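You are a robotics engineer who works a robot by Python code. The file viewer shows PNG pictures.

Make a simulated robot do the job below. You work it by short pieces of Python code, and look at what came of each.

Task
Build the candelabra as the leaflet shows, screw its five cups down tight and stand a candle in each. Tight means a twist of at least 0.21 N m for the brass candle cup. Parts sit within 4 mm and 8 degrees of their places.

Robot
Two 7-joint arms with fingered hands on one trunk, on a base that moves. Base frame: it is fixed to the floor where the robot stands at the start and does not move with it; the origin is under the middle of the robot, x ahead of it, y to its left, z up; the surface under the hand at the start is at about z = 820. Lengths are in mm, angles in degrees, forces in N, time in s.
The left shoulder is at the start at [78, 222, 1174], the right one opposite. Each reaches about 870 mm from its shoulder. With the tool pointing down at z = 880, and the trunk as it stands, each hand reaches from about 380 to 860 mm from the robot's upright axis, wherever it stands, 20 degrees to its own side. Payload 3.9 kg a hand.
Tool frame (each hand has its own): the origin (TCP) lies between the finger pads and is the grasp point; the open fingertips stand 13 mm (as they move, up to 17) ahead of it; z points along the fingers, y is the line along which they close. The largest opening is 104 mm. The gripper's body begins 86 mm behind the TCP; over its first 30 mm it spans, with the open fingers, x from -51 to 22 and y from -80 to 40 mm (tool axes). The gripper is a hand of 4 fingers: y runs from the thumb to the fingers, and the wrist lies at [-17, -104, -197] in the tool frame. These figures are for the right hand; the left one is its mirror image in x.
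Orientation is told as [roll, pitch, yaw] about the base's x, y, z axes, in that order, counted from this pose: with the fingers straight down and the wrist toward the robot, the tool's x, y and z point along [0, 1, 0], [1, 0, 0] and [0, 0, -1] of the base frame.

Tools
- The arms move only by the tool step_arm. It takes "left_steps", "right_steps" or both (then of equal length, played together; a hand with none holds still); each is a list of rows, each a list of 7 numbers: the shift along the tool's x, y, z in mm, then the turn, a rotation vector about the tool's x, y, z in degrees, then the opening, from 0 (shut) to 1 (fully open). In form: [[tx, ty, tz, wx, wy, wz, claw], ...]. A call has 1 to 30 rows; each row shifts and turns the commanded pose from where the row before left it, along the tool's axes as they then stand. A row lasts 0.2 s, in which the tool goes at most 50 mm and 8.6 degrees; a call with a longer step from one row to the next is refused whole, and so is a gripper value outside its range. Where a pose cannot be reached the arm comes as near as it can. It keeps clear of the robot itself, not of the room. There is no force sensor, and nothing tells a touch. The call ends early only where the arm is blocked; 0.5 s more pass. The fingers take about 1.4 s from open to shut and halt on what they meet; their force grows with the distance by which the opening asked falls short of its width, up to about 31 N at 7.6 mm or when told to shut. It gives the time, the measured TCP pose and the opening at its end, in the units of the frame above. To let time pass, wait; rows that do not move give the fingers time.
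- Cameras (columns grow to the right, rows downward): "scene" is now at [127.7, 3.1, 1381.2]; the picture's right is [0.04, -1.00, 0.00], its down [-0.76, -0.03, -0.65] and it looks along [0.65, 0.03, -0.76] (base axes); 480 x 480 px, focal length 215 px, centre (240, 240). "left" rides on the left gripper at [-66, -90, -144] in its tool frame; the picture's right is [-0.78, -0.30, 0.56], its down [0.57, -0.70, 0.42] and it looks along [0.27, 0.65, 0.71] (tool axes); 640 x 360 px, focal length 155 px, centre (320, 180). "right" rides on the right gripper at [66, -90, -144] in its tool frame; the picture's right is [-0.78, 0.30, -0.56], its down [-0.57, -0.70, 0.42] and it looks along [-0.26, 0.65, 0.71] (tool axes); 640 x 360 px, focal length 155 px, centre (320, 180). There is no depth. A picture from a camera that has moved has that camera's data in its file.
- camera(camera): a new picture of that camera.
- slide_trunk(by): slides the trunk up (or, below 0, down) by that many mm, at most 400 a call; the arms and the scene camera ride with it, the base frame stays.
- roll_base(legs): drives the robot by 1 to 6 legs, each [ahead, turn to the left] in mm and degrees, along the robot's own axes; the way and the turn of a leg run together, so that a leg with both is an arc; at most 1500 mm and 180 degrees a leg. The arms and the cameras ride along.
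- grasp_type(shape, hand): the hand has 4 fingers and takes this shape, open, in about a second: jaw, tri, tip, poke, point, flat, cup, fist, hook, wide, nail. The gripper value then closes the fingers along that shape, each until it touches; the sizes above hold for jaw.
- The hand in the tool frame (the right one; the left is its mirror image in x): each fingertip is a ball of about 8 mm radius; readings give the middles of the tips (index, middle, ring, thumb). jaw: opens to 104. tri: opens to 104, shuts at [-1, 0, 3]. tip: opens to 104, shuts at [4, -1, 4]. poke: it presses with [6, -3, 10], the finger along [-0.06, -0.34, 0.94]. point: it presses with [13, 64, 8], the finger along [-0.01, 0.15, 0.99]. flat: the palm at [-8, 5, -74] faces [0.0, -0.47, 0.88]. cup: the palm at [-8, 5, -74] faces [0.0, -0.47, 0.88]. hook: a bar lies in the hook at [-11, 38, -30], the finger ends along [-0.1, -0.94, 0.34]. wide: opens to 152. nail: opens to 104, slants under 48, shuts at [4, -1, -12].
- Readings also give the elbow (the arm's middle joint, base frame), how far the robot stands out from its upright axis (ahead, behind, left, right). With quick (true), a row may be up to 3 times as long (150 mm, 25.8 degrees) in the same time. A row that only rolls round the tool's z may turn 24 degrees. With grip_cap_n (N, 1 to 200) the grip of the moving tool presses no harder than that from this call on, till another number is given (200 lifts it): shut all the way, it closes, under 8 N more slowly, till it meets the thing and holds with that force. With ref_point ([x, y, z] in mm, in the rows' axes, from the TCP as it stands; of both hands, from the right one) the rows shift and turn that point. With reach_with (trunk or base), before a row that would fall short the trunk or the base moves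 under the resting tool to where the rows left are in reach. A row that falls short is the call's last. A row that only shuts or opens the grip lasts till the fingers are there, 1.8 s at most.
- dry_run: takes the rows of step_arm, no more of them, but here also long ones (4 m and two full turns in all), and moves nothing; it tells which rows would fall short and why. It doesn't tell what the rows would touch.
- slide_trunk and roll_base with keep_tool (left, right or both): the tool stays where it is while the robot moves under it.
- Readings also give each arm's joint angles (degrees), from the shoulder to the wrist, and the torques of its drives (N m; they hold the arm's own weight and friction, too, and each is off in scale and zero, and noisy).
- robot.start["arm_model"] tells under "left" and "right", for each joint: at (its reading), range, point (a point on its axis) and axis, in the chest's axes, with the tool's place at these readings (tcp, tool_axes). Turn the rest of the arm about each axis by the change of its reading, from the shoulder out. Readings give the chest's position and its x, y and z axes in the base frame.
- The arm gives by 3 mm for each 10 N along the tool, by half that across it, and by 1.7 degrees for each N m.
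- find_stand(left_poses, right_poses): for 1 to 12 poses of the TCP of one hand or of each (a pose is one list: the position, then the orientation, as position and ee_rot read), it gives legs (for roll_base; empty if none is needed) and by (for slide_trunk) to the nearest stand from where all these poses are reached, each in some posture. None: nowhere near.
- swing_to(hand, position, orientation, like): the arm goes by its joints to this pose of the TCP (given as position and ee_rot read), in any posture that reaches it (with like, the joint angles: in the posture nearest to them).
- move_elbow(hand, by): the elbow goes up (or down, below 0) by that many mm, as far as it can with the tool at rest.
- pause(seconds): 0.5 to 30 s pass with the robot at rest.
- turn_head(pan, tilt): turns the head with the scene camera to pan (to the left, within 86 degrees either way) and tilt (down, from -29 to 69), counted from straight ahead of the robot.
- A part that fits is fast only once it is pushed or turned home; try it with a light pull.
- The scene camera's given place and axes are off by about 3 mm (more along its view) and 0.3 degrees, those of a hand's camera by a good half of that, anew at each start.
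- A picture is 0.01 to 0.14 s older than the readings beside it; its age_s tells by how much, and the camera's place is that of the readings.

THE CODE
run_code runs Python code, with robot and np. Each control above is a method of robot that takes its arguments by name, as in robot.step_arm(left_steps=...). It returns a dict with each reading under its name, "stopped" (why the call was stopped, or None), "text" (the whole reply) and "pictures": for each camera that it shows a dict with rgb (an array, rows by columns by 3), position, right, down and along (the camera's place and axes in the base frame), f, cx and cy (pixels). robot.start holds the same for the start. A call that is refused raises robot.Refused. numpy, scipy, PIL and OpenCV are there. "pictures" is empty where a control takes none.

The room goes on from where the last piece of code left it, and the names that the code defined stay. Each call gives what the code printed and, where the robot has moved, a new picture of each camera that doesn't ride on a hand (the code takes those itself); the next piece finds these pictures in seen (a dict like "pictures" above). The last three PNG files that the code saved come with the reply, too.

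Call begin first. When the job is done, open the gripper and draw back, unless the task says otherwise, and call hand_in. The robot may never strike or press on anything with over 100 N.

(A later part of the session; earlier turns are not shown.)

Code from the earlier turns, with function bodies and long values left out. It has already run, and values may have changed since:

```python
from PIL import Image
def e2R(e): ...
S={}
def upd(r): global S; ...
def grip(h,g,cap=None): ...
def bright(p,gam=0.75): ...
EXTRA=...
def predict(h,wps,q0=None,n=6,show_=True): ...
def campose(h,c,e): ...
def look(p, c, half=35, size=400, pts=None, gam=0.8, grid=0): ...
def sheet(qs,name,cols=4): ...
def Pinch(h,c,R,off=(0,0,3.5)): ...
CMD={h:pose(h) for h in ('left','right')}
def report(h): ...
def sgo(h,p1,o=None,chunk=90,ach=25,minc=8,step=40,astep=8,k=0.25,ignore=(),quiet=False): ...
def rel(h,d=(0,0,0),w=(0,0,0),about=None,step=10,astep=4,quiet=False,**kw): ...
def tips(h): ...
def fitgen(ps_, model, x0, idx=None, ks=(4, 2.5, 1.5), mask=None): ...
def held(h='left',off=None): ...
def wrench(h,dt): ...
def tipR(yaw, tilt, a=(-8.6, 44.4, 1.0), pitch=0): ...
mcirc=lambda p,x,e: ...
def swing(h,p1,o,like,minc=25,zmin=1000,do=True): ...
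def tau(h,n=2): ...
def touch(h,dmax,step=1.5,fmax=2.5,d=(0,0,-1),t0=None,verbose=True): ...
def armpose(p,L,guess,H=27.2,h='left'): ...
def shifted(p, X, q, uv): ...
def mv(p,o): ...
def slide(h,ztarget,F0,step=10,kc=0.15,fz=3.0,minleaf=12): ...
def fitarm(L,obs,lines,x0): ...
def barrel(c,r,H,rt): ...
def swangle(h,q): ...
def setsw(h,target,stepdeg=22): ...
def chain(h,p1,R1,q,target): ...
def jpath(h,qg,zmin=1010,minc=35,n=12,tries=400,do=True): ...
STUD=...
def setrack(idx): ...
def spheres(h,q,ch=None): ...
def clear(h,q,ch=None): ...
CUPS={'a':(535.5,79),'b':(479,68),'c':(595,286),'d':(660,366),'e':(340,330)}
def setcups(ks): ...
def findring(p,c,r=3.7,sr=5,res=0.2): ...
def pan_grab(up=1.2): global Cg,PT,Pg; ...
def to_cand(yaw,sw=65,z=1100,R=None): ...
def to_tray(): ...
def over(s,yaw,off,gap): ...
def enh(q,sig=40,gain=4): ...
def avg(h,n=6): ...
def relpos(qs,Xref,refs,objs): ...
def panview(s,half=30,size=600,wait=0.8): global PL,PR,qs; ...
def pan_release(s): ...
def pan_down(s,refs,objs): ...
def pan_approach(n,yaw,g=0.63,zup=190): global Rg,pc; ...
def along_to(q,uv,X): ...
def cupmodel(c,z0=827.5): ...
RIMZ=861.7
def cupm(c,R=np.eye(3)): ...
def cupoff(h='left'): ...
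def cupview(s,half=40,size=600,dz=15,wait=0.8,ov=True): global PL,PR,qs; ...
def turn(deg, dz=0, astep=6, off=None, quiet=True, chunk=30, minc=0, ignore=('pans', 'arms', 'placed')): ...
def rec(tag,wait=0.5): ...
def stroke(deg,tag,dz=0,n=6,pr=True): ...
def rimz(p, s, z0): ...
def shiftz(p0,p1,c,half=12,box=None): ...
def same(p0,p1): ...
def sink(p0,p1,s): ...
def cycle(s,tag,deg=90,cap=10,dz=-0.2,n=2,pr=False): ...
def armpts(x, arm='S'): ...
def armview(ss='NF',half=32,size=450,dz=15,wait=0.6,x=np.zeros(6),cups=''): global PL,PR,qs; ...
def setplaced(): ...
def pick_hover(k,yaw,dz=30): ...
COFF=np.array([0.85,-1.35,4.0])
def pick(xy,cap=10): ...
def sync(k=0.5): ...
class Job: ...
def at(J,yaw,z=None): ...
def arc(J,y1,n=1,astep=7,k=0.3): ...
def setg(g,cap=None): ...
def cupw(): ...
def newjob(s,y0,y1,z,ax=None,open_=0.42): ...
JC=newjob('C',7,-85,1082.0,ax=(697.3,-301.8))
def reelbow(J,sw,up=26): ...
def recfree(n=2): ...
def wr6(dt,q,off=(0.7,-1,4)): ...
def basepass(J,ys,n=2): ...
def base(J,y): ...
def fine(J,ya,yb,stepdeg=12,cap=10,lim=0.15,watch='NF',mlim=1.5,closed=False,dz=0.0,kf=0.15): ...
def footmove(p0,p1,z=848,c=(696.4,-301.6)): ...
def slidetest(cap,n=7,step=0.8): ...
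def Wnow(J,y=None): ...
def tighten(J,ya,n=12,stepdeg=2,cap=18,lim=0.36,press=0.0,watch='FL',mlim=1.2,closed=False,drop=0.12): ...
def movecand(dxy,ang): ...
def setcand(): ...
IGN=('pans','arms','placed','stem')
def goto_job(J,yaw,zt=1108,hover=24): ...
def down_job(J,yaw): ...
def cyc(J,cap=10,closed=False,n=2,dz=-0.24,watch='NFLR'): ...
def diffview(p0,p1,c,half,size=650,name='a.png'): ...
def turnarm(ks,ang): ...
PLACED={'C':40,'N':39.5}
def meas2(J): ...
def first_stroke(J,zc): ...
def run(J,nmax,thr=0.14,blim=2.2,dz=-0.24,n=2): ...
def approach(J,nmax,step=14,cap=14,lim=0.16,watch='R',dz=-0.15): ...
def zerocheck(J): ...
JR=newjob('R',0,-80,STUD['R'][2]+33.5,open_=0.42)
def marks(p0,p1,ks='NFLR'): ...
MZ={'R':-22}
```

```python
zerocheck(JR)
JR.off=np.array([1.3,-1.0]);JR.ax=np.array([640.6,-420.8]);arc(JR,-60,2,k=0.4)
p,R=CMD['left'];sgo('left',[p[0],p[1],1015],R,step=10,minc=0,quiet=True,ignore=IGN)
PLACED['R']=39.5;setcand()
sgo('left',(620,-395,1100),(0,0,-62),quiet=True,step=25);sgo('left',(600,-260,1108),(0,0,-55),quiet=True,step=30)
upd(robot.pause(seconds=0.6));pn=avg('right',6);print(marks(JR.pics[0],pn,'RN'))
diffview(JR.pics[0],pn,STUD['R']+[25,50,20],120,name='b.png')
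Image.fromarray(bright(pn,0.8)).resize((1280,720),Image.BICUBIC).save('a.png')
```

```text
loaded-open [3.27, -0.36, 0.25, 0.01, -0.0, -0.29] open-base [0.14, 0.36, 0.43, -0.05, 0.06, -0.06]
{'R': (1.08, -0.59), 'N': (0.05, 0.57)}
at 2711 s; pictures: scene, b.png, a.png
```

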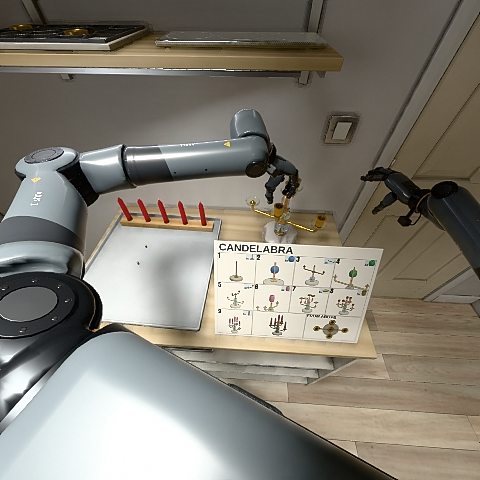

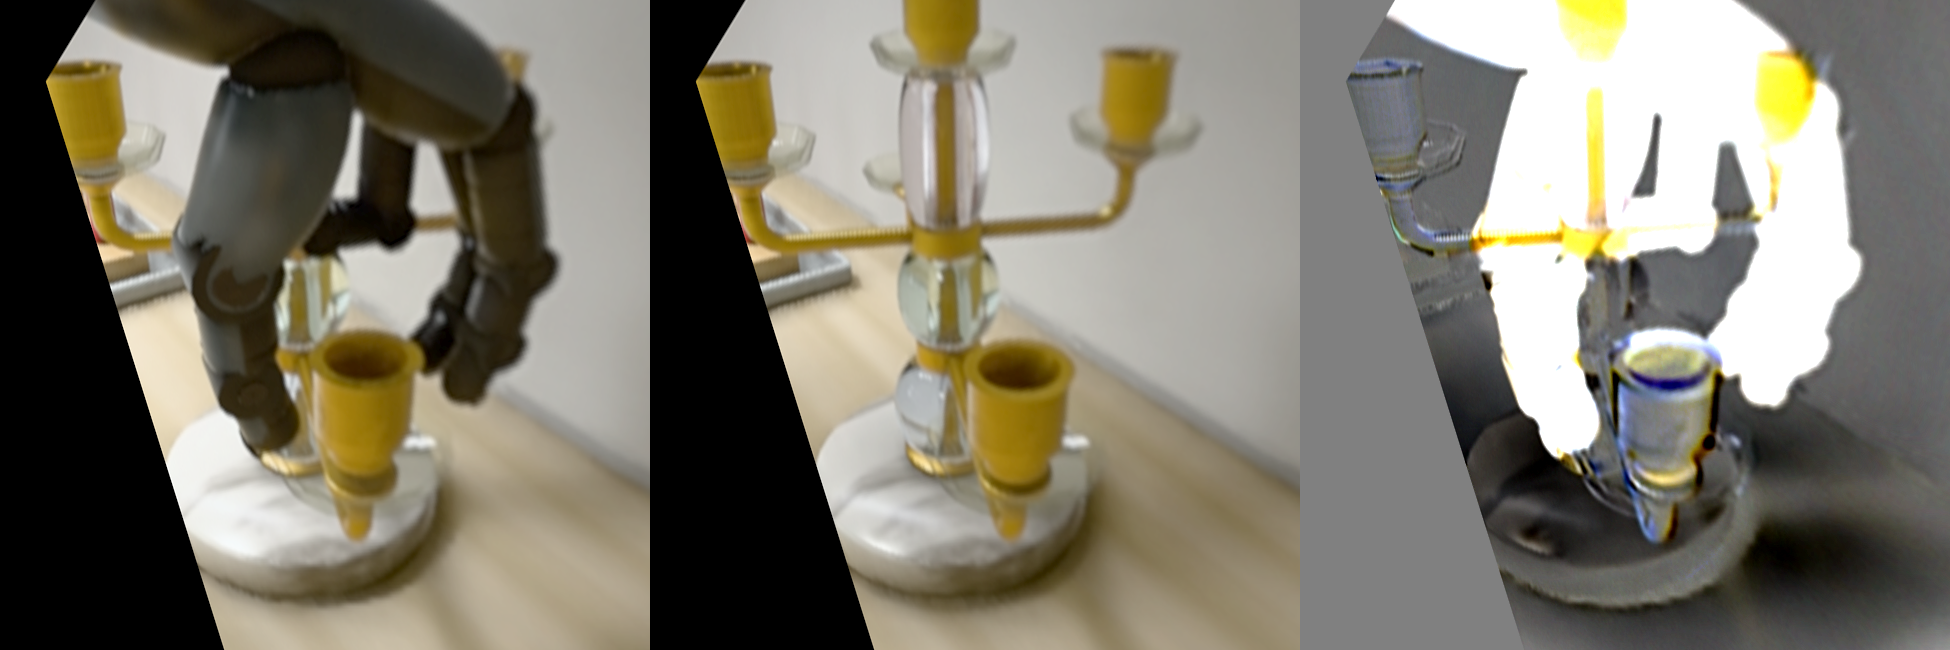

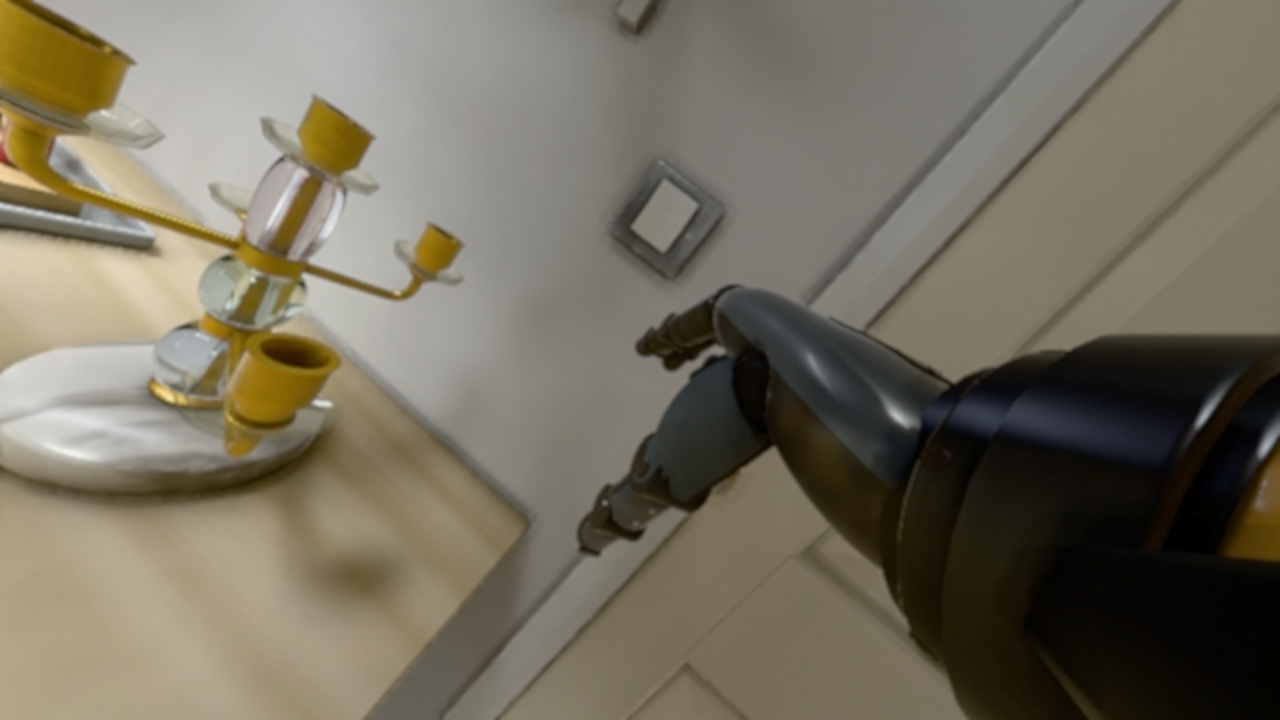

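```python
sgo('right',*campose('right',(520,-540,1175),(0,-45,20)),step=25,quiet=True);sgo('right',*campose('right',(520,-480,1175),(0,-45,30)),step=25)
to_tray();setcups('');EXTRA['rim']=[];grip('left',0.5,10)
for yaw in (0,30,50):
    R=e2R((0,0,yaw));t=Pinch('left',[*CUPS['e'],RIMZ-12],R,COFF);print(yaw);predict('left',[((520,250,980),(0,0,yaw/2)),(t+[0,0,90],R),(t+[0,0,30],R),(t,R)])
```

```text
right cmd [ 696.25 -454.64 1136.76] [  0.07 -45.03  29.93] cmd-meas [0.15 0.66 0.16] [-0.18 -0.01  0.07] w 103.0 q [ 59.  38. -44.  73. 106. -22. -42.] {}
swivel 47.8 [ 34.  48. -17. 106.  51. -81.  17.]
swivel 51.3 [ -7.  52.   9. 124.  34. -82.  40.]
left w 50.6 [[-10.2, 32.6, 4.0], [10.8, 33.6, 3.8], [29.0, -7.4, -53.9], [0.1, -33.8, 3.4]]
0
   [520. 250. 980.] True [-35.  42.  33. 121.  46. -64.  13.] {}
   [341.35 329.15 943.7 ] True [-61.  23.  45. 128.  64. -53. -13.] {}
   [341.35 329.15 883.7 ] True [-57.  21.  39. 121.  60. -48. -17.] {}
   [341.35 329.15 853.7 ] True [-55.  21.  36. 117.  58. -46. -19.] {}
30
   [520. 250. 980.] True [-33.  40.  29. 123.  32. -69.  32.] {}
   [341.59 329.94 943.7 ] True [-58.  17.  37. 133.  30. -57.  28.] {}
   [341.59 329.94 883.7 ] True [-54.  14.  32. 125.  24. -50.  27.] {}
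   [341.59 329.94 853.7 ] True [-52.  12.  30. 121.  21. -47.  26.] {}
50
   [520. 250. 980.] True [-31.  40.  26. 123.  25. -73.  43.] {}
   [341.52 330.49 943.7 ] True [-54.  15.  33. 134.  13. -67.  52.] {}
   [341.52 330.49 883.7 ] True [-51.  12.  28. 125.   6. -60.  52.] {}
   [341.52 330.49 853.7 ] True [-49.  11.  26. 120.   3. -56.  52.] {}
at 2722 s; pictures: scene
```

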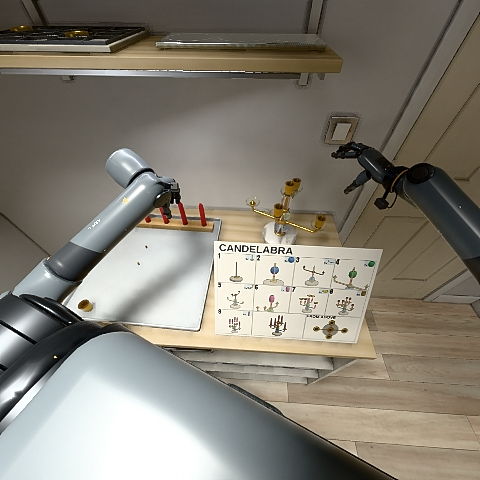

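```python
sgo('left',(520,250,980),(0,0,15),quiet=True,step=30);sgo('left',(360,335,935),(0,0,30),step=30)
upd(robot.pause(seconds=0.6));p=avg('left',4)
x=fitgen([p],mcirc,[*CUPS['e'],862.5,16.5],[0,1],ks=(5,3,2,1.5,1));print(x)
sheet([look(p,[*CUPS['e'],855],70,700,cupm(x[:3]))],'a.png',1)
```

```text
left cmd [360.1  334.92 935.  ] [-0.03 -0.05 29.97] cmd-meas [-0.3   0.22  0.  ] [-0.01  0.17  0.08] w 50.6 q [-52.  16.  38. 130.  29. -59.  26.] {}
[345.63 328.48 862.5   16.5 ]
at 2729 s; pictures: scene, a.png
```

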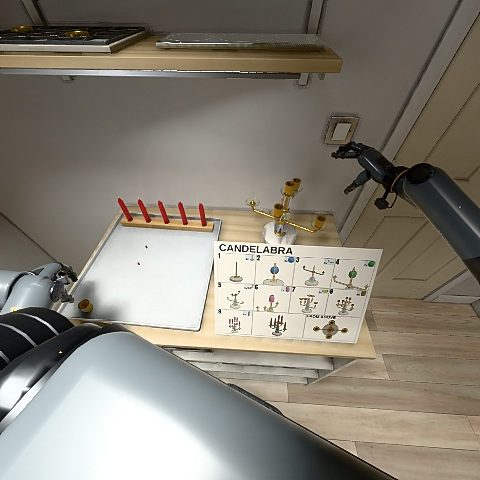

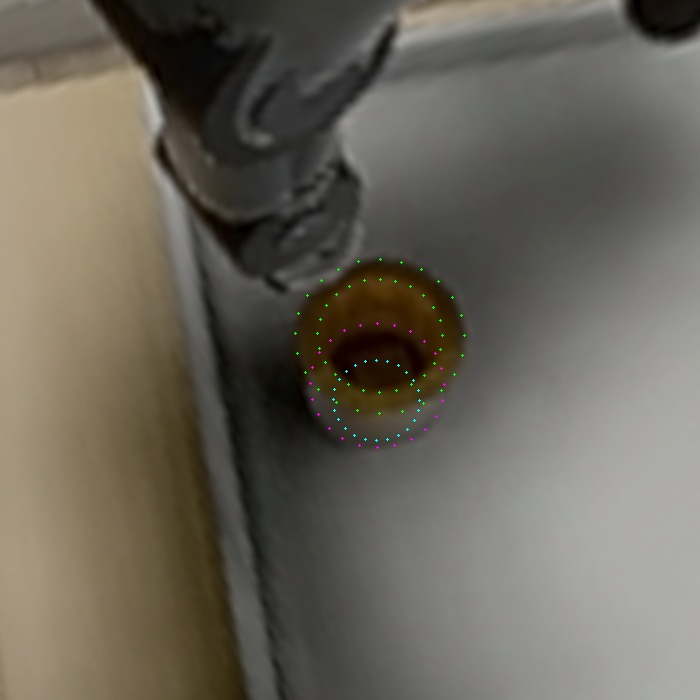

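```python
CUPS['e']=(345.6,328.5);setg(0.46)
R=e2R((0,0,60));t=Pinch('left',[*CUPS['e'],RIMZ-12],R,COFF)
sgo('left',t+[0,0,70],R,quiet=True,step=30);sgo('left',t+[0,0,30],R,step=15,k=0.4)
upd(robot.pause(seconds=0.6));p=avg('left',4)
x=fitgen([p],mcirc,[*CUPS['e'],862.5,16.5],[0,1],ks=(2,1.5,1));print(x, 'tool pt',held(off=COFF))
sheet([look(p,[*CUPS['e'],RIMZ],55,700,cupm(x[:3])+[tips('left')])],'a.png',1)
```

```text
left cmd [347.73 329.27 883.38] [ 0.08  0.   60.  ] cmd-meas [-1.07 -0.03  0.48] [-0.06 -0.1  -0.  ] w 47.8 q [-47.  12.  27. 124.  -0. -67.  62.] {}
[346.01 328.48 862.5   16.5 ] tool pt [347.38 328.37 879.2 ]
at 2733 s; pictures: scene, a.png
```

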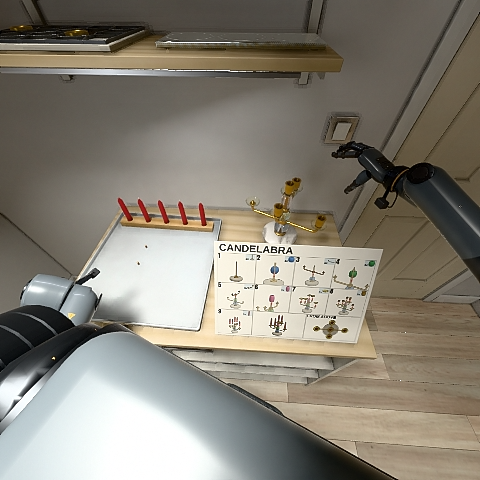

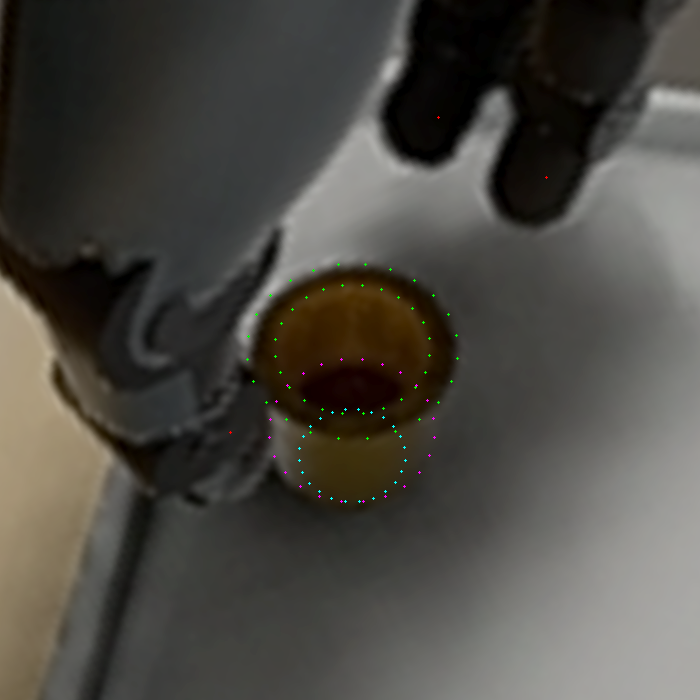

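```python
pick((345.3,328.5))
sgo('left',(370,330,930),(0,0,45),quiet=True,step=25);sgo('left',(520,250,980),(0,0,15),quiet=True,step=30)
to_cand(-30,66,z=1090)
turnarm('LR',0.45);setcand();print(STUD)
JL=newjob('L',10,-70,STUD['L'][2]+33.5,open_=0.42);JL.off=np.array([1.0,-1.2]);JL.meas=meas2
q=predict('left',[at(JL,-40,1070),at(JL,-40)])
predict('left',[at(JL,y) for y in (-20,0,10,20,30,40)],q0=q)
predict('left',[at(JL,y) for y in (-55,-65,-75,-85)],q0=q)
```

```text
left w 21.9 [[-7.6, 18.5, 4.4], [11.4, 18.9, 4.2], [30.2, -7.6, -56.0], [0.2, -21.1, 3.0]]
20.7 (array([ 0.33, -0.45,  3.67]), np.float64(20.645955411609606))
swivel 62.4 [ 36.  58. -29. 109.  50. -74.  35.]
{'L': array([ 752.48, -187.31,  952.5 ]), 'R': array([ 640.36, -420.79,  953.56]), 'F': array([ 768.19, -342.45, 1012.54]), 'N': array([ 623.66, -266.  , 1013.23]), 'C': array([ 696.1, -304.1, 1048.5])}
   [ 752.75 -188.84 1070.  ] True [ 51.  47. -36.  78.  58. -65.  11.] {'shelf': (42, 3)}
   [ 752.75 -188.84  986.  ] True [ 47.  44. -39.  73.  55. -57.   9.] {'arms': (24, 6), 'pans': (8, 6)}
   [ 753.26 -188.66  986.  ] True [ 45.  41. -40.  76.  37. -62.  37.] {'leaf': (51, 1), 'arms': (24, 6), 'pans': (8, 6)}
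   [ 753.68 -188.31  986.  ] True [ 46.  37. -41.  74.  25. -71.  58.] {'leaf': (32, 1), 'arms': (24, 6), 'pans': (8, 6), 'placed': (43, 5)}
   [ 753.83 -188.08  986.  ] True [ 47.  34. -41.  71.  21. -77.  67.] {'leaf': (25, 1), 'stem': (58, 5), 'arms': (24, 6), 'pans': (8, 6), 'placed': (32, 5)}
   [ 753.95 -187.83  986.  ] True [ 49.  31. -41.  67.  18. -82.  76.] {'leaf': (15, 1), 'stem': (51, 5), 'arms': (24, 6), 'pans': (8, 6), 'placed': (27, 5)}
   [ 754.02 -187.57  986.  ] True [ 52.  28. -42.  62.  16. -87.  84.] {'leaf': (11, 1), 'stem': (49, 5), 'arms': (24, 6), 'pans': (8, 6), 'placed': (27, 5)}
   [ 754.04 -187.3   986.  ] True [ 55.  24. -42.  56.  15. -91.  91.] {'leaf': (11, 1), 'stem': (50, 5), 'arms': (24, 6), 'pans': (8, 6), 'placed': (27, 5)}
   [ 752.35 -188.86  986.  ] True [ 50.  43. -38.  67.  69. -58. -14.] {'arms': (24, 6), 'pans': (8, 6)}
   [ 752.08 -188.82  986.  ] True [ 53.  42. -36.  61.  77. -61. -30.] {'arms': (24, 6), 'pans': (8, 6)}
   [ 751.82 -188.72  986.  ] True [ 57.  39. -36.  51.  83. -66. -46.] {'arms': (24, 6), 'pans': (8, 6)}
   [ 751.59 -188.59  986.  ] True [ 64.  34. -35.  36.  88. -72. -63.] {'wall': (55, 3), 'arms': (24, 6), 'pans': (8, 6)}
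at 2749 s; pictures: scene, b.png
```

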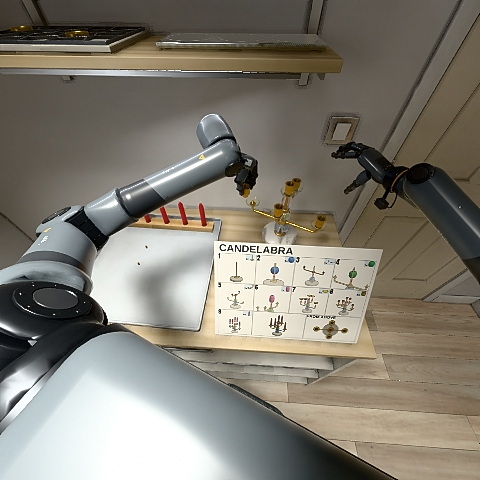

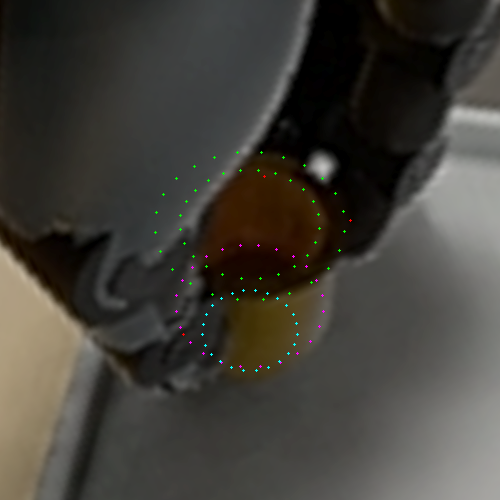

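```python
JL.y0=6;JL.y1=-75
BOFF=np.array([0.8,-0.8,26.5]);R=e2R((0,0,-62));t=Pinch('left',STUD['L']+[0,0,13.5+12],R,BOFF)
sgo('left',[t[0],t[1],1060],R,quiet=True,step=25);sgo('left',t+[0,0,12],R,step=18,k=0.4,quiet=True);sgo('left',t,R,step=6,k=0.4)
cupview('L');print(cupoff(),held(off=BOFF))
```

```text
left cmd [ 751.85 -188.51 1004.42] [ -0.08   0.08 -61.96] cmd-meas [0.45 0.19 0.12] [-0.05 -0.16 -0.06] w 20.8 q [ 52.  42. -34.  64.  74. -63. -24.] {'pans': (27, 6)}
(array([ 0.34, -0.35,  3.67]), np.float64(20.555334107739586)) [ 753.44 -186.66  979.2 ]
at 2754 s; pictures: scene, a.png
```

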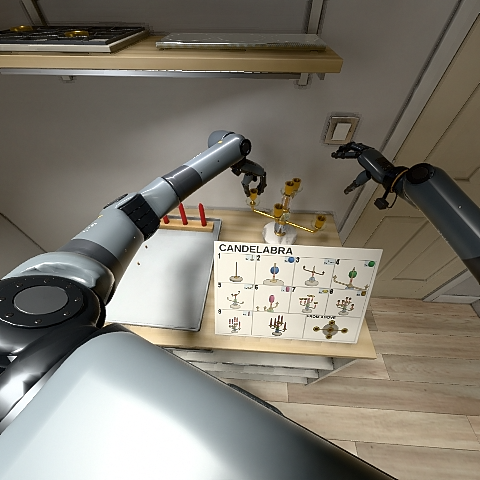

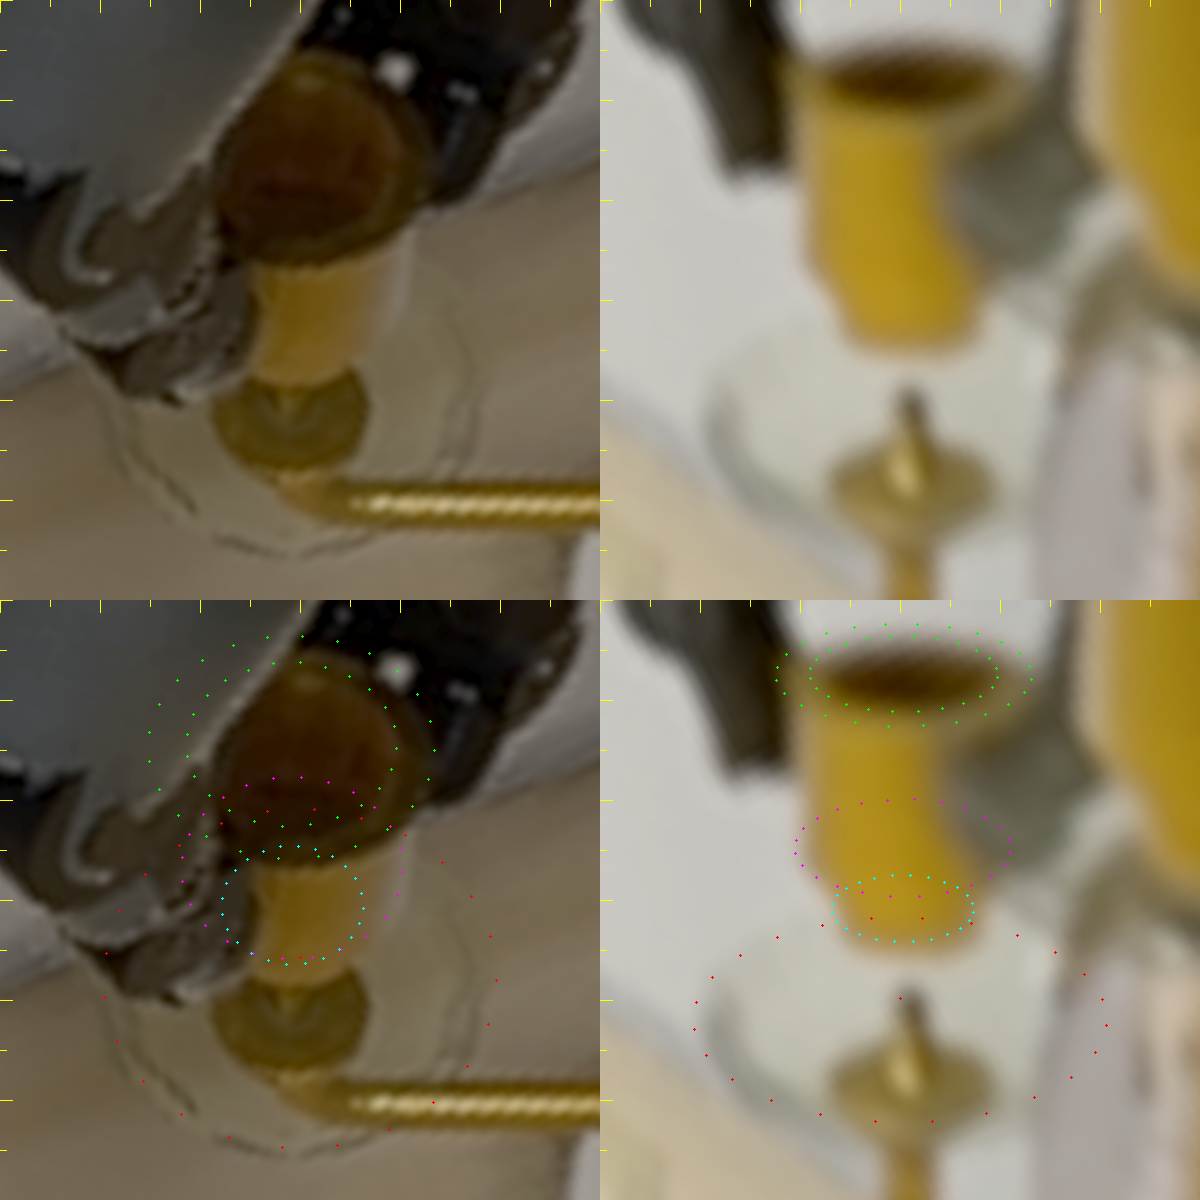

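```python
rel('left',(0.75,1.0,-8.5),step=4)
print('tip z',STUD['L'][2]+13.5+BOFF[2])
hit,t0=touch('left',12,step=1.0,fmax=1.5)
print(hit,S['left_fingertips'],held(off=BOFF),cupw());cupview('L',dz=8)
```

```text
left cmd [ 752.6  -187.51  995.92] [ -0.08   0.08 -61.96] cmd-meas [ 0.6   0.19 -0.68] [-0.1  -0.07 -0.06] w 20.8 q [ 52.  42. -34.  63.  74. -62. -25.] {'arms': (32, 6), 'pans': (19, 6)}
tip z 992.5
  z 994.9 996.3 F [0.01 0.1  0.11]
  z 993.9 993.8 F [-0.16  0.2   0.31]
  z 992.9 993.8 F [ 0.01 -0.13 -0.24]
  z 991.9 993.2 F [ 0.06  0.1  -0.14]
  z 990.9 992.1 F [-0.04  0.24  0.27]
  z 989.9 991.3 F [-0.03  0.03  0.06]
  z 988.9 990.5 F [-0.01  0.05  0.27]
  z 987.9 989.6 F [-0.95 -0.52 -0.65]
  z 986.9 989.4 F [-0.66 -0.22  0.65]
  z 985.9 988.3 F [-0.27  0.17  3.23]
True [[-8.3, 18.3, 4.2], [10.8, 15.8, 4.6], [30.2, -3.9, -64.4], [-0.2, -20.9, 3.0]] [ 754.14 -186.36  961.8 ] (array([ 752.64, -187.43]), array([-1.07, -0.64]), np.float64(20.276467656845224))
at 2772 s; pictures: scene, a.png
```

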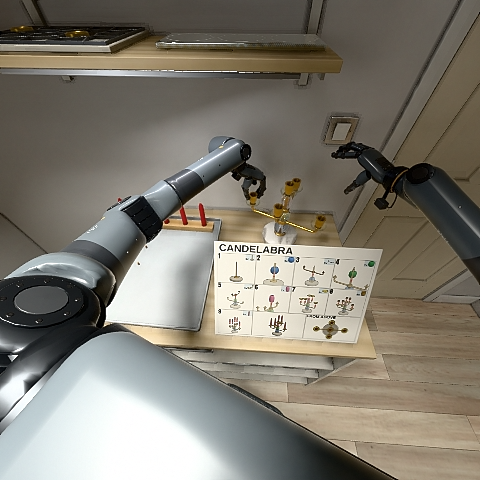

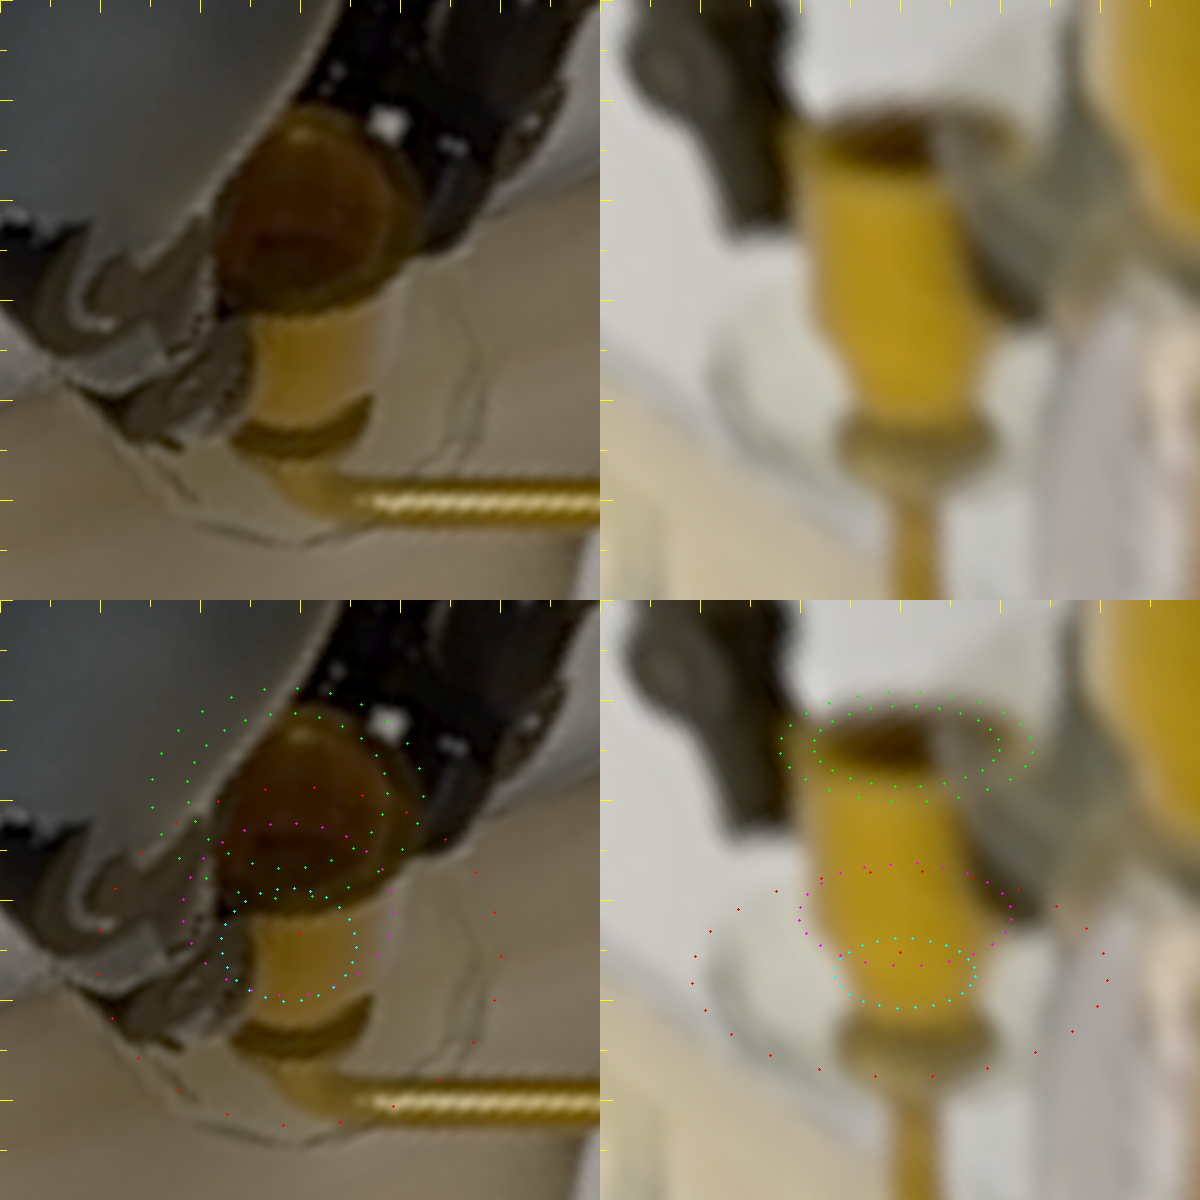

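```python
JL.ax=np.array([753.2,-186.8]);JL.zb=-16;MZ={}
CMD['left']=(CMD['left'][0]+[0,0,0.8],CMD['left'][1])
first_stroke(JL,988.3);JL.z=987.0
basepass(JL,[-75,-59,-43,-27,-10,6],n=2);JL.pics.append(avg('right',5));report('left')
run(JL,7,dz=-0.22,n=1,thr=0.2)
sheet([look(same(JL.pics[0],p),STUD['L']+[0,0,20],80,600,gam=0.7) for p in (JL.pics[0],JL.pics[-1])],'a.png',2)
```

```text
(array([ 754.07, -186.8 ]), array([ 0.74, -0.37]), np.float64(20.73860157322157))
(array([ 751.63, -188.9 ]), array([ 0.26, -0.47]), np.float64(20.632390276504566))
left cmd [ 753.87 -187.68  986.49] [0.12 0.06 5.94] cmd-meas [1.57 0.02 1.19] [-0.36 -0.18  0.24] w 42.8 q [ 48.  36. -42.  73.  24. -74.  64.] {'leaf': (32, 1), 'arms': (29, 6), 'pans': (10, 6), 'placed': (36, 5)}
L 2 Mz [(-0.03, -0.04)] F [[-1.2, -2.3, 1.1]] ax [ 753.6 -187. ] off [[0.1, -0.4], [1.0, 0.1]] sw 58 {'cup': (0.14, 0.06), 'base': (0.51, 0.06), 'C': (-0.1, -0.08)}
L 3 Mz [(0.03, 0.04)] F [[-0.4, 0.1, 0.7]] ax [ 753.3 -187.1] off [[0.3, -0.5], [1.2, -0.1]] sw 60 {'cup': (0.31, 0.45), 'base': (0.87, 0.07), 'C': (0.01, -0.01)}
L 4 Mz [(0.01, 0.09)] F [[-1.5, 0.5, 1.2]] ax [ 751.9 -187.5] off [[-1.9, -1.4], [-1.9, -1.4]] sw 61 {'cup': (-0.01, 0.65), 'base': (0.08, -0.06), 'C': (-0.14, -0.04)}
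L 5 Mz [(-0.01, 0.05)] F [[-0.1, 1.4, 0.4]] ax [ 752.8 -186.9] off [[1.4, -2.0], [1.0, -1.5]] sw 65 {'cup': (-0.25, 1.15), 'base': (-0.7, 0.25), 'C': (-0.17, 0.14)}
L 6 Mz [(-0.12, 0.0)] F [[1.1, 1.1, 0.6]] ax [ 752.6 -187. ] off [[1.3, -1.8], [1.3, -1.5]] sw 67 {'cup': (-0.06, 1.25), 'base': (-0.1, 0.03), 'C': (-0.1, -0.04)}
L 7 Mz [(0.02, 0.11)] F [[1.0, 3.1, -2.5]] ax [ 751.5 -187.3] off [[-0.8, -3.5], [0.2, -2.2]] sw 67 {'cup': (-0.43, 1.49), 'base': (-0.92, 0.06), 'C': (-0.33, -0.17)}
L 8 Mz [(-0.07, 0.02)] F [[2.3, 1.1, 3.1]] ax [ 752.7 -186.3] off [[0.9, -1.6], [0.9, -2.2]] sw 70 {'cup': (-0.0, 1.51), 'base': (0.08, -0.14), 'C': (-0.19, -0.13)}
at 2861 s; pictures: scene, a.png
```

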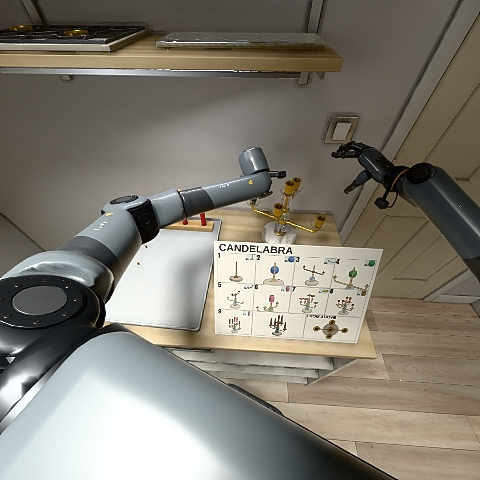

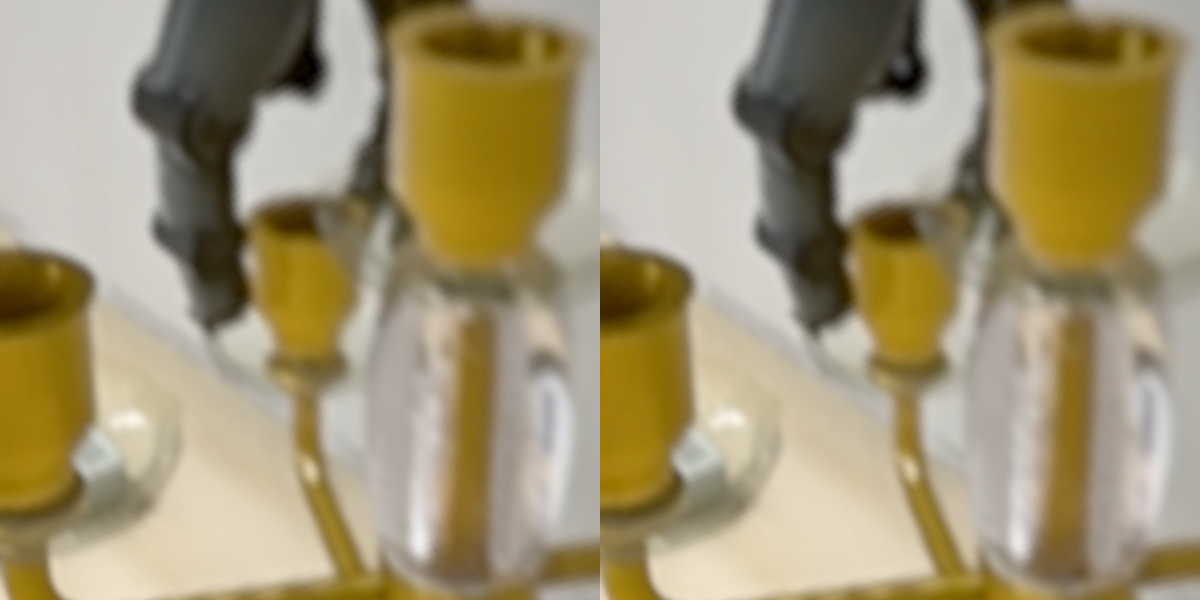

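```python
JL.ax=np.array([752.7,-187.0])
r=run(JL,8,dz=-0.22,n=1,thr=0.2);report('left')
if not r:
    JL.off=np.array([1.3,-1.3]);reelbow(JL,58,up=30);basepass(JL,[-12,-32,-54,-75,-62,-43,-22,6],n=3)
    approach(JL,4,step=16,watch='LN',dz=-0.2,lim=0.15)
```

```text
L 9 Mz [(-0.03, 0.05)] F [[-1.0, 1.0, 0.3]] ax [ 753.2 -187.9] off [[-2.3, -2.6], [0.6, -2.0]] sw 72 {'cup': (-0.16, 1.8), 'base': (-0.51, -0.02), 'C': (-0.23, -0.07)}
L 10 Mz [(0.02, -0.03)] F [[-0.0, 1.4, 1.5]] ax [ 751.9 -186.9] off [[0.7, -1.1], [0.7, -1.1]] sw 74 {'cup': (-0.16, 2.11), 'base': (-0.47, 0.02), 'C': (-0.15, 0.06)}
L 11 Mz [(-0.06, -0.03)] F [[2.4, 2.9, 0.2]] ax [ 752.5 -186.9] off [[2.0, -0.8], [2.0, -0.8]] sw 75 {'cup': (-0.04, 2.13), 'base': (-0.22, 0.02), 'C': (-0.24, -0.12)}
L 12 Mz [(-0.09, 0.03)] F [[-1.0, 0.1, 1.1]] ax [ 752.4 -187.5] off [[-1.2, -1.4], [-0.2, -1.3]] sw 78 {'cup': (0.16, 2.39), 'base': (-0.19, 0.13), 'C': (-0.01, 0.05)}
L 13 Mz [(0.03, -0.01)] F [[1.2, 0.8, -0.6]] ax [ 753.7 -184.8] off [[4.2, -2.8], [2.9, -1.8]] sw 81 {'cup': (0.1, 2.65), 'base': (-0.17, 0.17), 'C': (-0.15, 0.01)}
L 14 Mz [(0.01, -0.03)] F [[1.9, 1.7, 2.2]] ax [ 752.5 -186.6] off [[1.5, -1.9], [1.4, -2.4]] sw 83 {'cup': (0.12, 2.72), 'base': (-0.07, -0.11), 'C': (-0.2, -0.05)}
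L 15 Mz [(-0.04, 0.0)] F [[-1.1, 0.9, 0.8]] ax [ 753.3 -187.3] off [[0.4, -0.6], [0.4, -0.6]] sw 85 {'cup': (0.08, 2.9), 'base': (-0.06, 0.03), 'C': (-0.24, 0.02)}
L 16 Mz [(-0.15, 0.01)] F [[-3.6, -1.2, -0.6]] ax [ 752.5 -187.5] off [[-1.0, -0.5], [-1.0, -0.5]] sw 86 {'cup': (0.22, 3.23), 'base': (-0.37, 0.05), 'C': (-0.17, 0.11)}
left cmd [ 753.68 -187.84  983.54] [ 0.   -0.04  6.  ] cmd-meas [-0.62  0.96  0.44] [-0.01  0.06  0.1 ] w 43.2 q [ 65.  51. -76.  78.  44. -63.  82.] {'arms': (27, 6), 'pans': (7, 6), 'placed': (34, 5)}
swivel 57.3 [ 51.  40. -45.  76.  29. -76.  66.]
left cmd [ 754.46 -188.23  982.85] [-0.  -0.1  5.8] cmd-meas [-0.34  0.07  0.85] [-0.01  0.1   0.2 ] w 43.2 q [ 49.  39. -46.  74.  27. -72.  67.] {'leaf': (37, 1), 'arms': (26, 6), 'pans': (7, 6), 'placed': (34, 5)}
-10 F [1.4, 0.5, 1.9] Mz -0.03 [[-7.9, 17.7], [11.6, 16.9], [-0.5, -21.0]] {'L': (0.36, -0.16), 'N': (-0.24, -0.16)}
-26 F [0.5, 0.5, 0.0] Mz -0.01 [[-7.9, 16.9], [11.6, 16.9], [1.2, -20.7]] {'L': (0.86, 0.02), 'N': (-0.1, -0.13)}
-43 F [0.8, 0.1, 1.6] Mz -0.02 [[-7.9, 16.9], [11.6, 16.9], [1.2, -20.7]] {'L': (1.08, 0.01), 'N': (-0.12, 0.02)}
-59 F [-2.1, -0.4, -1.0] Mz 0.01 [[-7.7, 18.5], [11.6, 16.9], [-0.9, -21.3]] {'L': (0.58, 0.08), 'N': (-0.08, 0.38)}
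-75 F [-1.6, -0.3, -1.2] Mz 0.01 [[-8.0, 17.5], [11.6, 16.9], [-0.9, -21.3]] {'L': (0.17, 0.33), 'N': (0.02, 0.67)}
--
-10 F [0.3, -0.2, -1.1] Mz -0.04 [[-7.4, 17.4], [10.0, 16.5], [-0.8, -21.1]] {'L': (0.24, 0.25), 'N': (0.16, 0.04)}
-26 F [-1.3, -0.3, -1.5] Mz 0.0 [[-7.4, 17.4], [10.0, 16.5], [-0.8, -21.1]] {'L': (-0.32, 0.3), 'N': (-0.06, 0.2)}
-43 F [0.3, -0.6, -0.7] Mz -0.02 [[-7.4, 17.4], [10.0, 16.5], [-0.8, -21.1]] {'L': (-0.43, 0.72), 'N': (0.23, 0.51)}
-59 F [-0.1, 0.2, -0.7] Mz 0.01 [[-7.8, 15.9], [10.0, 16.5], [0.5, -22.3]] {'L': (-0.84, 0.8), 'N': (0.32, 0.74)}
-75 F [-1.9, -0.1, -1.3] Mz -0.03 [[-8.7, 17.4], [10.0, 16.5], [-0.9, -21.9]] {'L': (-1.1, 0.99), 'N': (0.18, 1.01)}
--
-10 F [1.7, 3.3, 0.9] Mz -0.15 [[-8.8, 15.6], [12.0, 16.3], [-2.0, -21.9]] {'L': (0.45, -0.29), 'N': (0.04, -0.22)}
stop
at 3012 s; pictures: scene
```

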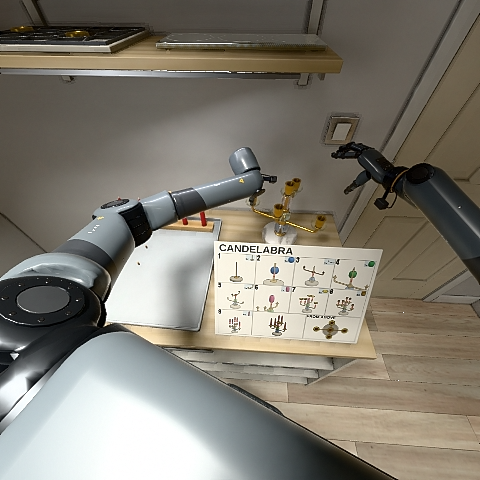

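```python
JL.off=np.array([2.6,-1.2]);JL.z=982.8;JL.ax=np.array([752.3,-186.9])
o=tighten(JL,0,n=15,stepdeg=5,cap=27,press=1.0,lim=0.33,drop=0.15,watch='LN',mlim=3.5)
```

```text
start [1.27, 2.62, -0.32, -0.03, 0.07, -0.03] [ 752.6 -185.2] [ 3.4 -1.1]
-5 Ftool [3.0, 1.4, 0.5] Mz -0.1 -0.05 [[-8.4, 14.5], [12.1, 17.2], [-0.9, -21.0]] {'L': (0.06, -0.16), 'N': (-0.03, -0.11)}
-10 Ftool [3.2, 1.1, -0.2] Mz -0.16 -0.15 [[-8.4, 14.5], [12.1, 17.2], [-0.9, -21.0]] {'L': (0.2, -0.25), 'N': (-0.09, -0.17)}
-15 Ftool [3.4, 1.2, 0.2] Mz -0.15 -0.16 [[-8.4, 14.5], [12.1, 17.2], [-0.4, -21.1]] {'L': (0.44, -0.14), 'N': (-0.06, -0.1)}
-20 Ftool [3.4, 0.4, -0.3] Mz -0.22 -0.12 [[-8.4, 14.5], [12.1, 17.2], [-0.4, -21.1]] {'L': (0.59, -0.27), 'N': (-0.1, -0.2)}
-25 Ftool [3.2, 0.0, -0.1] Mz -0.18 -0.17 [[-8.4, 14.5], [12.1, 17.2], [-0.4, -21.1]] {'L': (0.76, -0.29), 'N': (-0.08, -0.15)}
-30 Ftool [3.9, -0.6, 0.0] Mz -0.28 -0.15 [[-8.4, 14.5], [11.6, 17.2], [-0.4, -21.1]] {'L': (0.73, -0.26), 'N': (-0.09, -0.2)}
-35 Ftool [3.9, -0.4, 1.1] Mz -0.32 -0.2 [[-8.4, 14.5], [11.6, 17.2], [-0.4, -21.1]] {'L': (1.01, -0.23), 'N': (0.03, -0.15)}
-40 Ftool [3.7, -0.7, 0.5] Mz -0.25 -0.23 [[-8.4, 14.5], [11.6, 17.2], [-0.4, -21.1]] {'L': (1.3, -0.22), 'N': (0.12, -0.03)}
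-45 Ftool [3.2, -1.3, 0.4] Mz -0.26 -0.21 [[-8.4, 14.5], [11.6, 17.2], [0.6, -20.5]] {'L': (1.39, -0.16), 'N': (0.13, -0.05)}
-50 Ftool [3.5, -1.8, 0.4] Mz -0.27 -0.24 [[-8.4, 14.5], [11.6, 17.2], [0.6, -20.5]] {'L': (1.63, 0.21), 'N': (0.16, -0.01)}
-55 Ftool [3.5, -2.0, 0.2] Mz -0.29 -0.25 [[-8.4, 14.5], [10.4, 18.5], [0.6, -20.5]] {'L': (2.31, 0.5), 'N': (0.44, 0.12)}
-60 Ftool [2.9, -2.2, 0.0] Mz -0.29 -0.22 [[-8.4, 14.5], [10.4, 18.5], [0.6, -20.5]] {'L': (2.77, 0.33), 'N': (0.43, -0.01)}
-65 Ftool [1.5, -3.1, 0.3] Mz -0.27 -0.27 [[-8.4, 14.5], [10.4, 18.5], [0.6, -20.5]] {'L': (2.7, 0.02), 'N': (0.28, -0.01)}
-70 Ftool [2.2, -2.6, -0.1] Mz -0.35 -0.26 [[-8.4, 14.5], [10.4, 18.5], [0.6, -20.5]] {'L': (3.38, -0.28), 'N': (0.51, 0.02)}
-75 Ftool [1.9, -2.9, 0.2] Mz -0.35 -0.26 [[-8.1, 14.6], [10.4, 18.5], [0.6, -20.5]] {'L': (3.72, -0.6), 'N': (0.57, -0.06)}
moved
at 3042 s; pictures: scene
```

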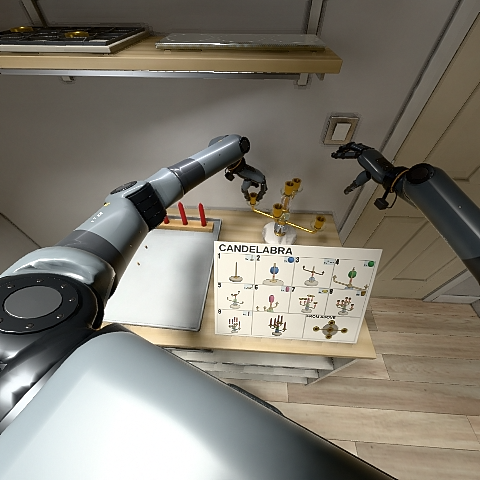

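```python
zerocheck(JL)
JL.off=np.array([2.0,-1.2]);JL.ax=np.array([753.4,-187.6])
o=tighten(JL,-35,n=10,stepdeg=4,cap=28,press=1.0,lim=0.32,drop=0.15,watch='LN',mlim=3.5)
```

```text
loaded-open [0.97, 3.15, -0.3, -0.02, 0.0, -0.29] open-base [0.16, 0.48, 0.27, -0.06, 0.03, 0.01]
start [1.77, 0.77, -0.61, -0.06, 0.07, -0.01] [ 753.8 -187.4] [4.  0.1]
-39 Ftool [1.5, 0.8, 1.2] Mz -0.19 -0.04 [[-8.0, 16.8], [11.0, 19.4], [0.2, -19.2]] {'L': (0.36, 0.01), 'N': (0.06, -0.08)}
-43 Ftool [2.1, 0.0, 0.3] Mz -0.19 -0.15 [[-8.0, 16.8], [11.2, 18.2], [-0.8, -18.6]] {'L': (0.75, -0.02), 'N': (0.04, -0.05)}
-47 Ftool [2.7, -0.8, 0.4] Mz -0.15 -0.35 [[-8.0, 16.8], [11.4, 19.1], [-0.8, -18.6]] {'L': (1.0, -0.3), 'N': (0.02, -0.27)}
reached
at 3058 s; pictures: scene
```

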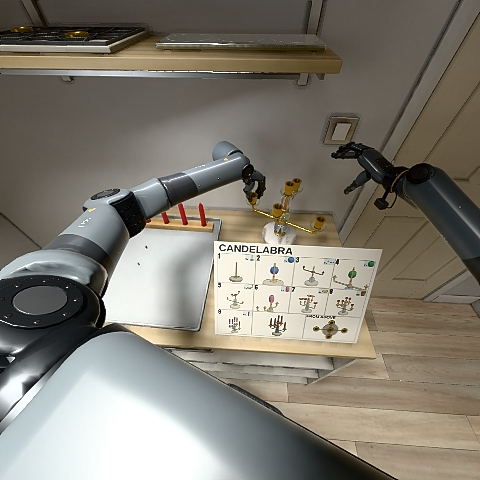

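```python
for i in range(4): upd(robot.pause(seconds=0.5));print(Wnow(JL).round(2).tolist())
o=tighten(JL,-47,n=7,stepdeg=4,closed=True,press=1.0,lim=0.325,drop=0.2,watch='LN',mlim=3.0)
```

```text
[2.58, 2.24, -0.98, -0.05, 0.02, -0.24]
[1.99, 2.68, -0.48, -0.08, 0.06, -0.34]
[1.7, 3.19, -0.29, -0.09, 0.08, -0.35]
[2.41, 3.07, -0.26, -0.02, 0.02, -0.21]
start [2.08, 3.7, -0.07, -0.07, 0.07, -0.31] [ 755.4 -189.7] [4.1 0.5]
-51 Ftool [2.9, -1.9, 0.9] Mz -0.37 -0.33 [[-8.8, 15.7], [10.4, 19.7], [1.1, -18.3]] {'L': (0.35, -0.05), 'N': (0.05, 0.08)}
reached
at 3063 s; pictures: scene
```

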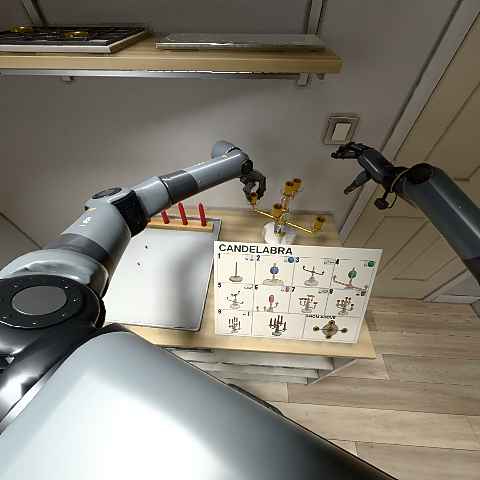

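```python
o=tighten(JL,-51,n=2,stepdeg=4,closed=True,press=1.0,lim=0.38,drop=0.2,watch='LN',mlim=3.0)
zerocheck(JL)
JL.off=np.array([1.0,-1.0]);JL.ax=np.array([755.5,-189.0]);arc(JL,-50,1,k=0.4)
p,R=CMD['left'];sgo('left',[p[0],p[1],1015],R,step=10,minc=0,quiet=True,ignore=IGN)
PLACED['L']=39.5;setcand();MZ={}
sgo('left',(735,-190,1100),(0,0,-50),quiet=True,step=25)
upd(robot.pause(seconds=0.6));pn=avg('right',6);print(marks(JL.pics[0],pn),marks(JC.pics[0],pn))
VV=[avg('left',4)]
for P_,e_ in (((700,-215,1108),(0,0,-75)),((745,-260,1108),(0,0,-45)),((650,-300,1108),(0,0,-65)),((640,-370,1108),(0,0,-20))):
    sgo('left',P_,e_,quiet=True,step=25,minc=5);upd(robot.pause(seconds=0.6));VV.append(avg('left',4))
RIM={}
ims=[]
for s in 'LRFNC':
    ims+=[look(p,STUD[s]+[0,0,39.5],30,300,cupm(STUD[s]+[0,0,39.5])[:1],gam=0.6) for p in VV+[pn]]
sheet(ims,'a.png',6)
```

```text
start [0.8, 3.23, -1.01, -0.06, 0.05, -0.27] [ 755.7 -190.1] [4.3 1.1]
-55 Ftool [2.3, -1.8, 1.1] Mz -0.39 -0.31 [[-8.8, 15.7], [10.4, 19.7], [1.1, -18.3]] {'L': (0.42, -0.07), 'N': (0.11, 0.01)}
-59 Ftool [1.7, -3.9, -0.8] Mz -0.27 -0.34 [[-7.4, 17.1], [10.4, 19.7], [0.2, -17.4]] {'L': (-0.29, -0.28), 'N': (-0.32, -0.1)}
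loaded-open [-0.36, 3.83, 0.59, -0.04, 0.03, -0.34] open-base [0.15, 0.39, 0.07, -0.04, 0.02, 0.0]
{'N': (0.72, -0.29), 'F': (1.33, 1.2), 'L': (4.51, 0.44), 'R': (-4.61, 2.38)} {'N': (2.79, 1.69), 'F': None, 'L': None, 'R': (-8.27, 4.05)}
at 3087 s; pictures: scene, a.png
```

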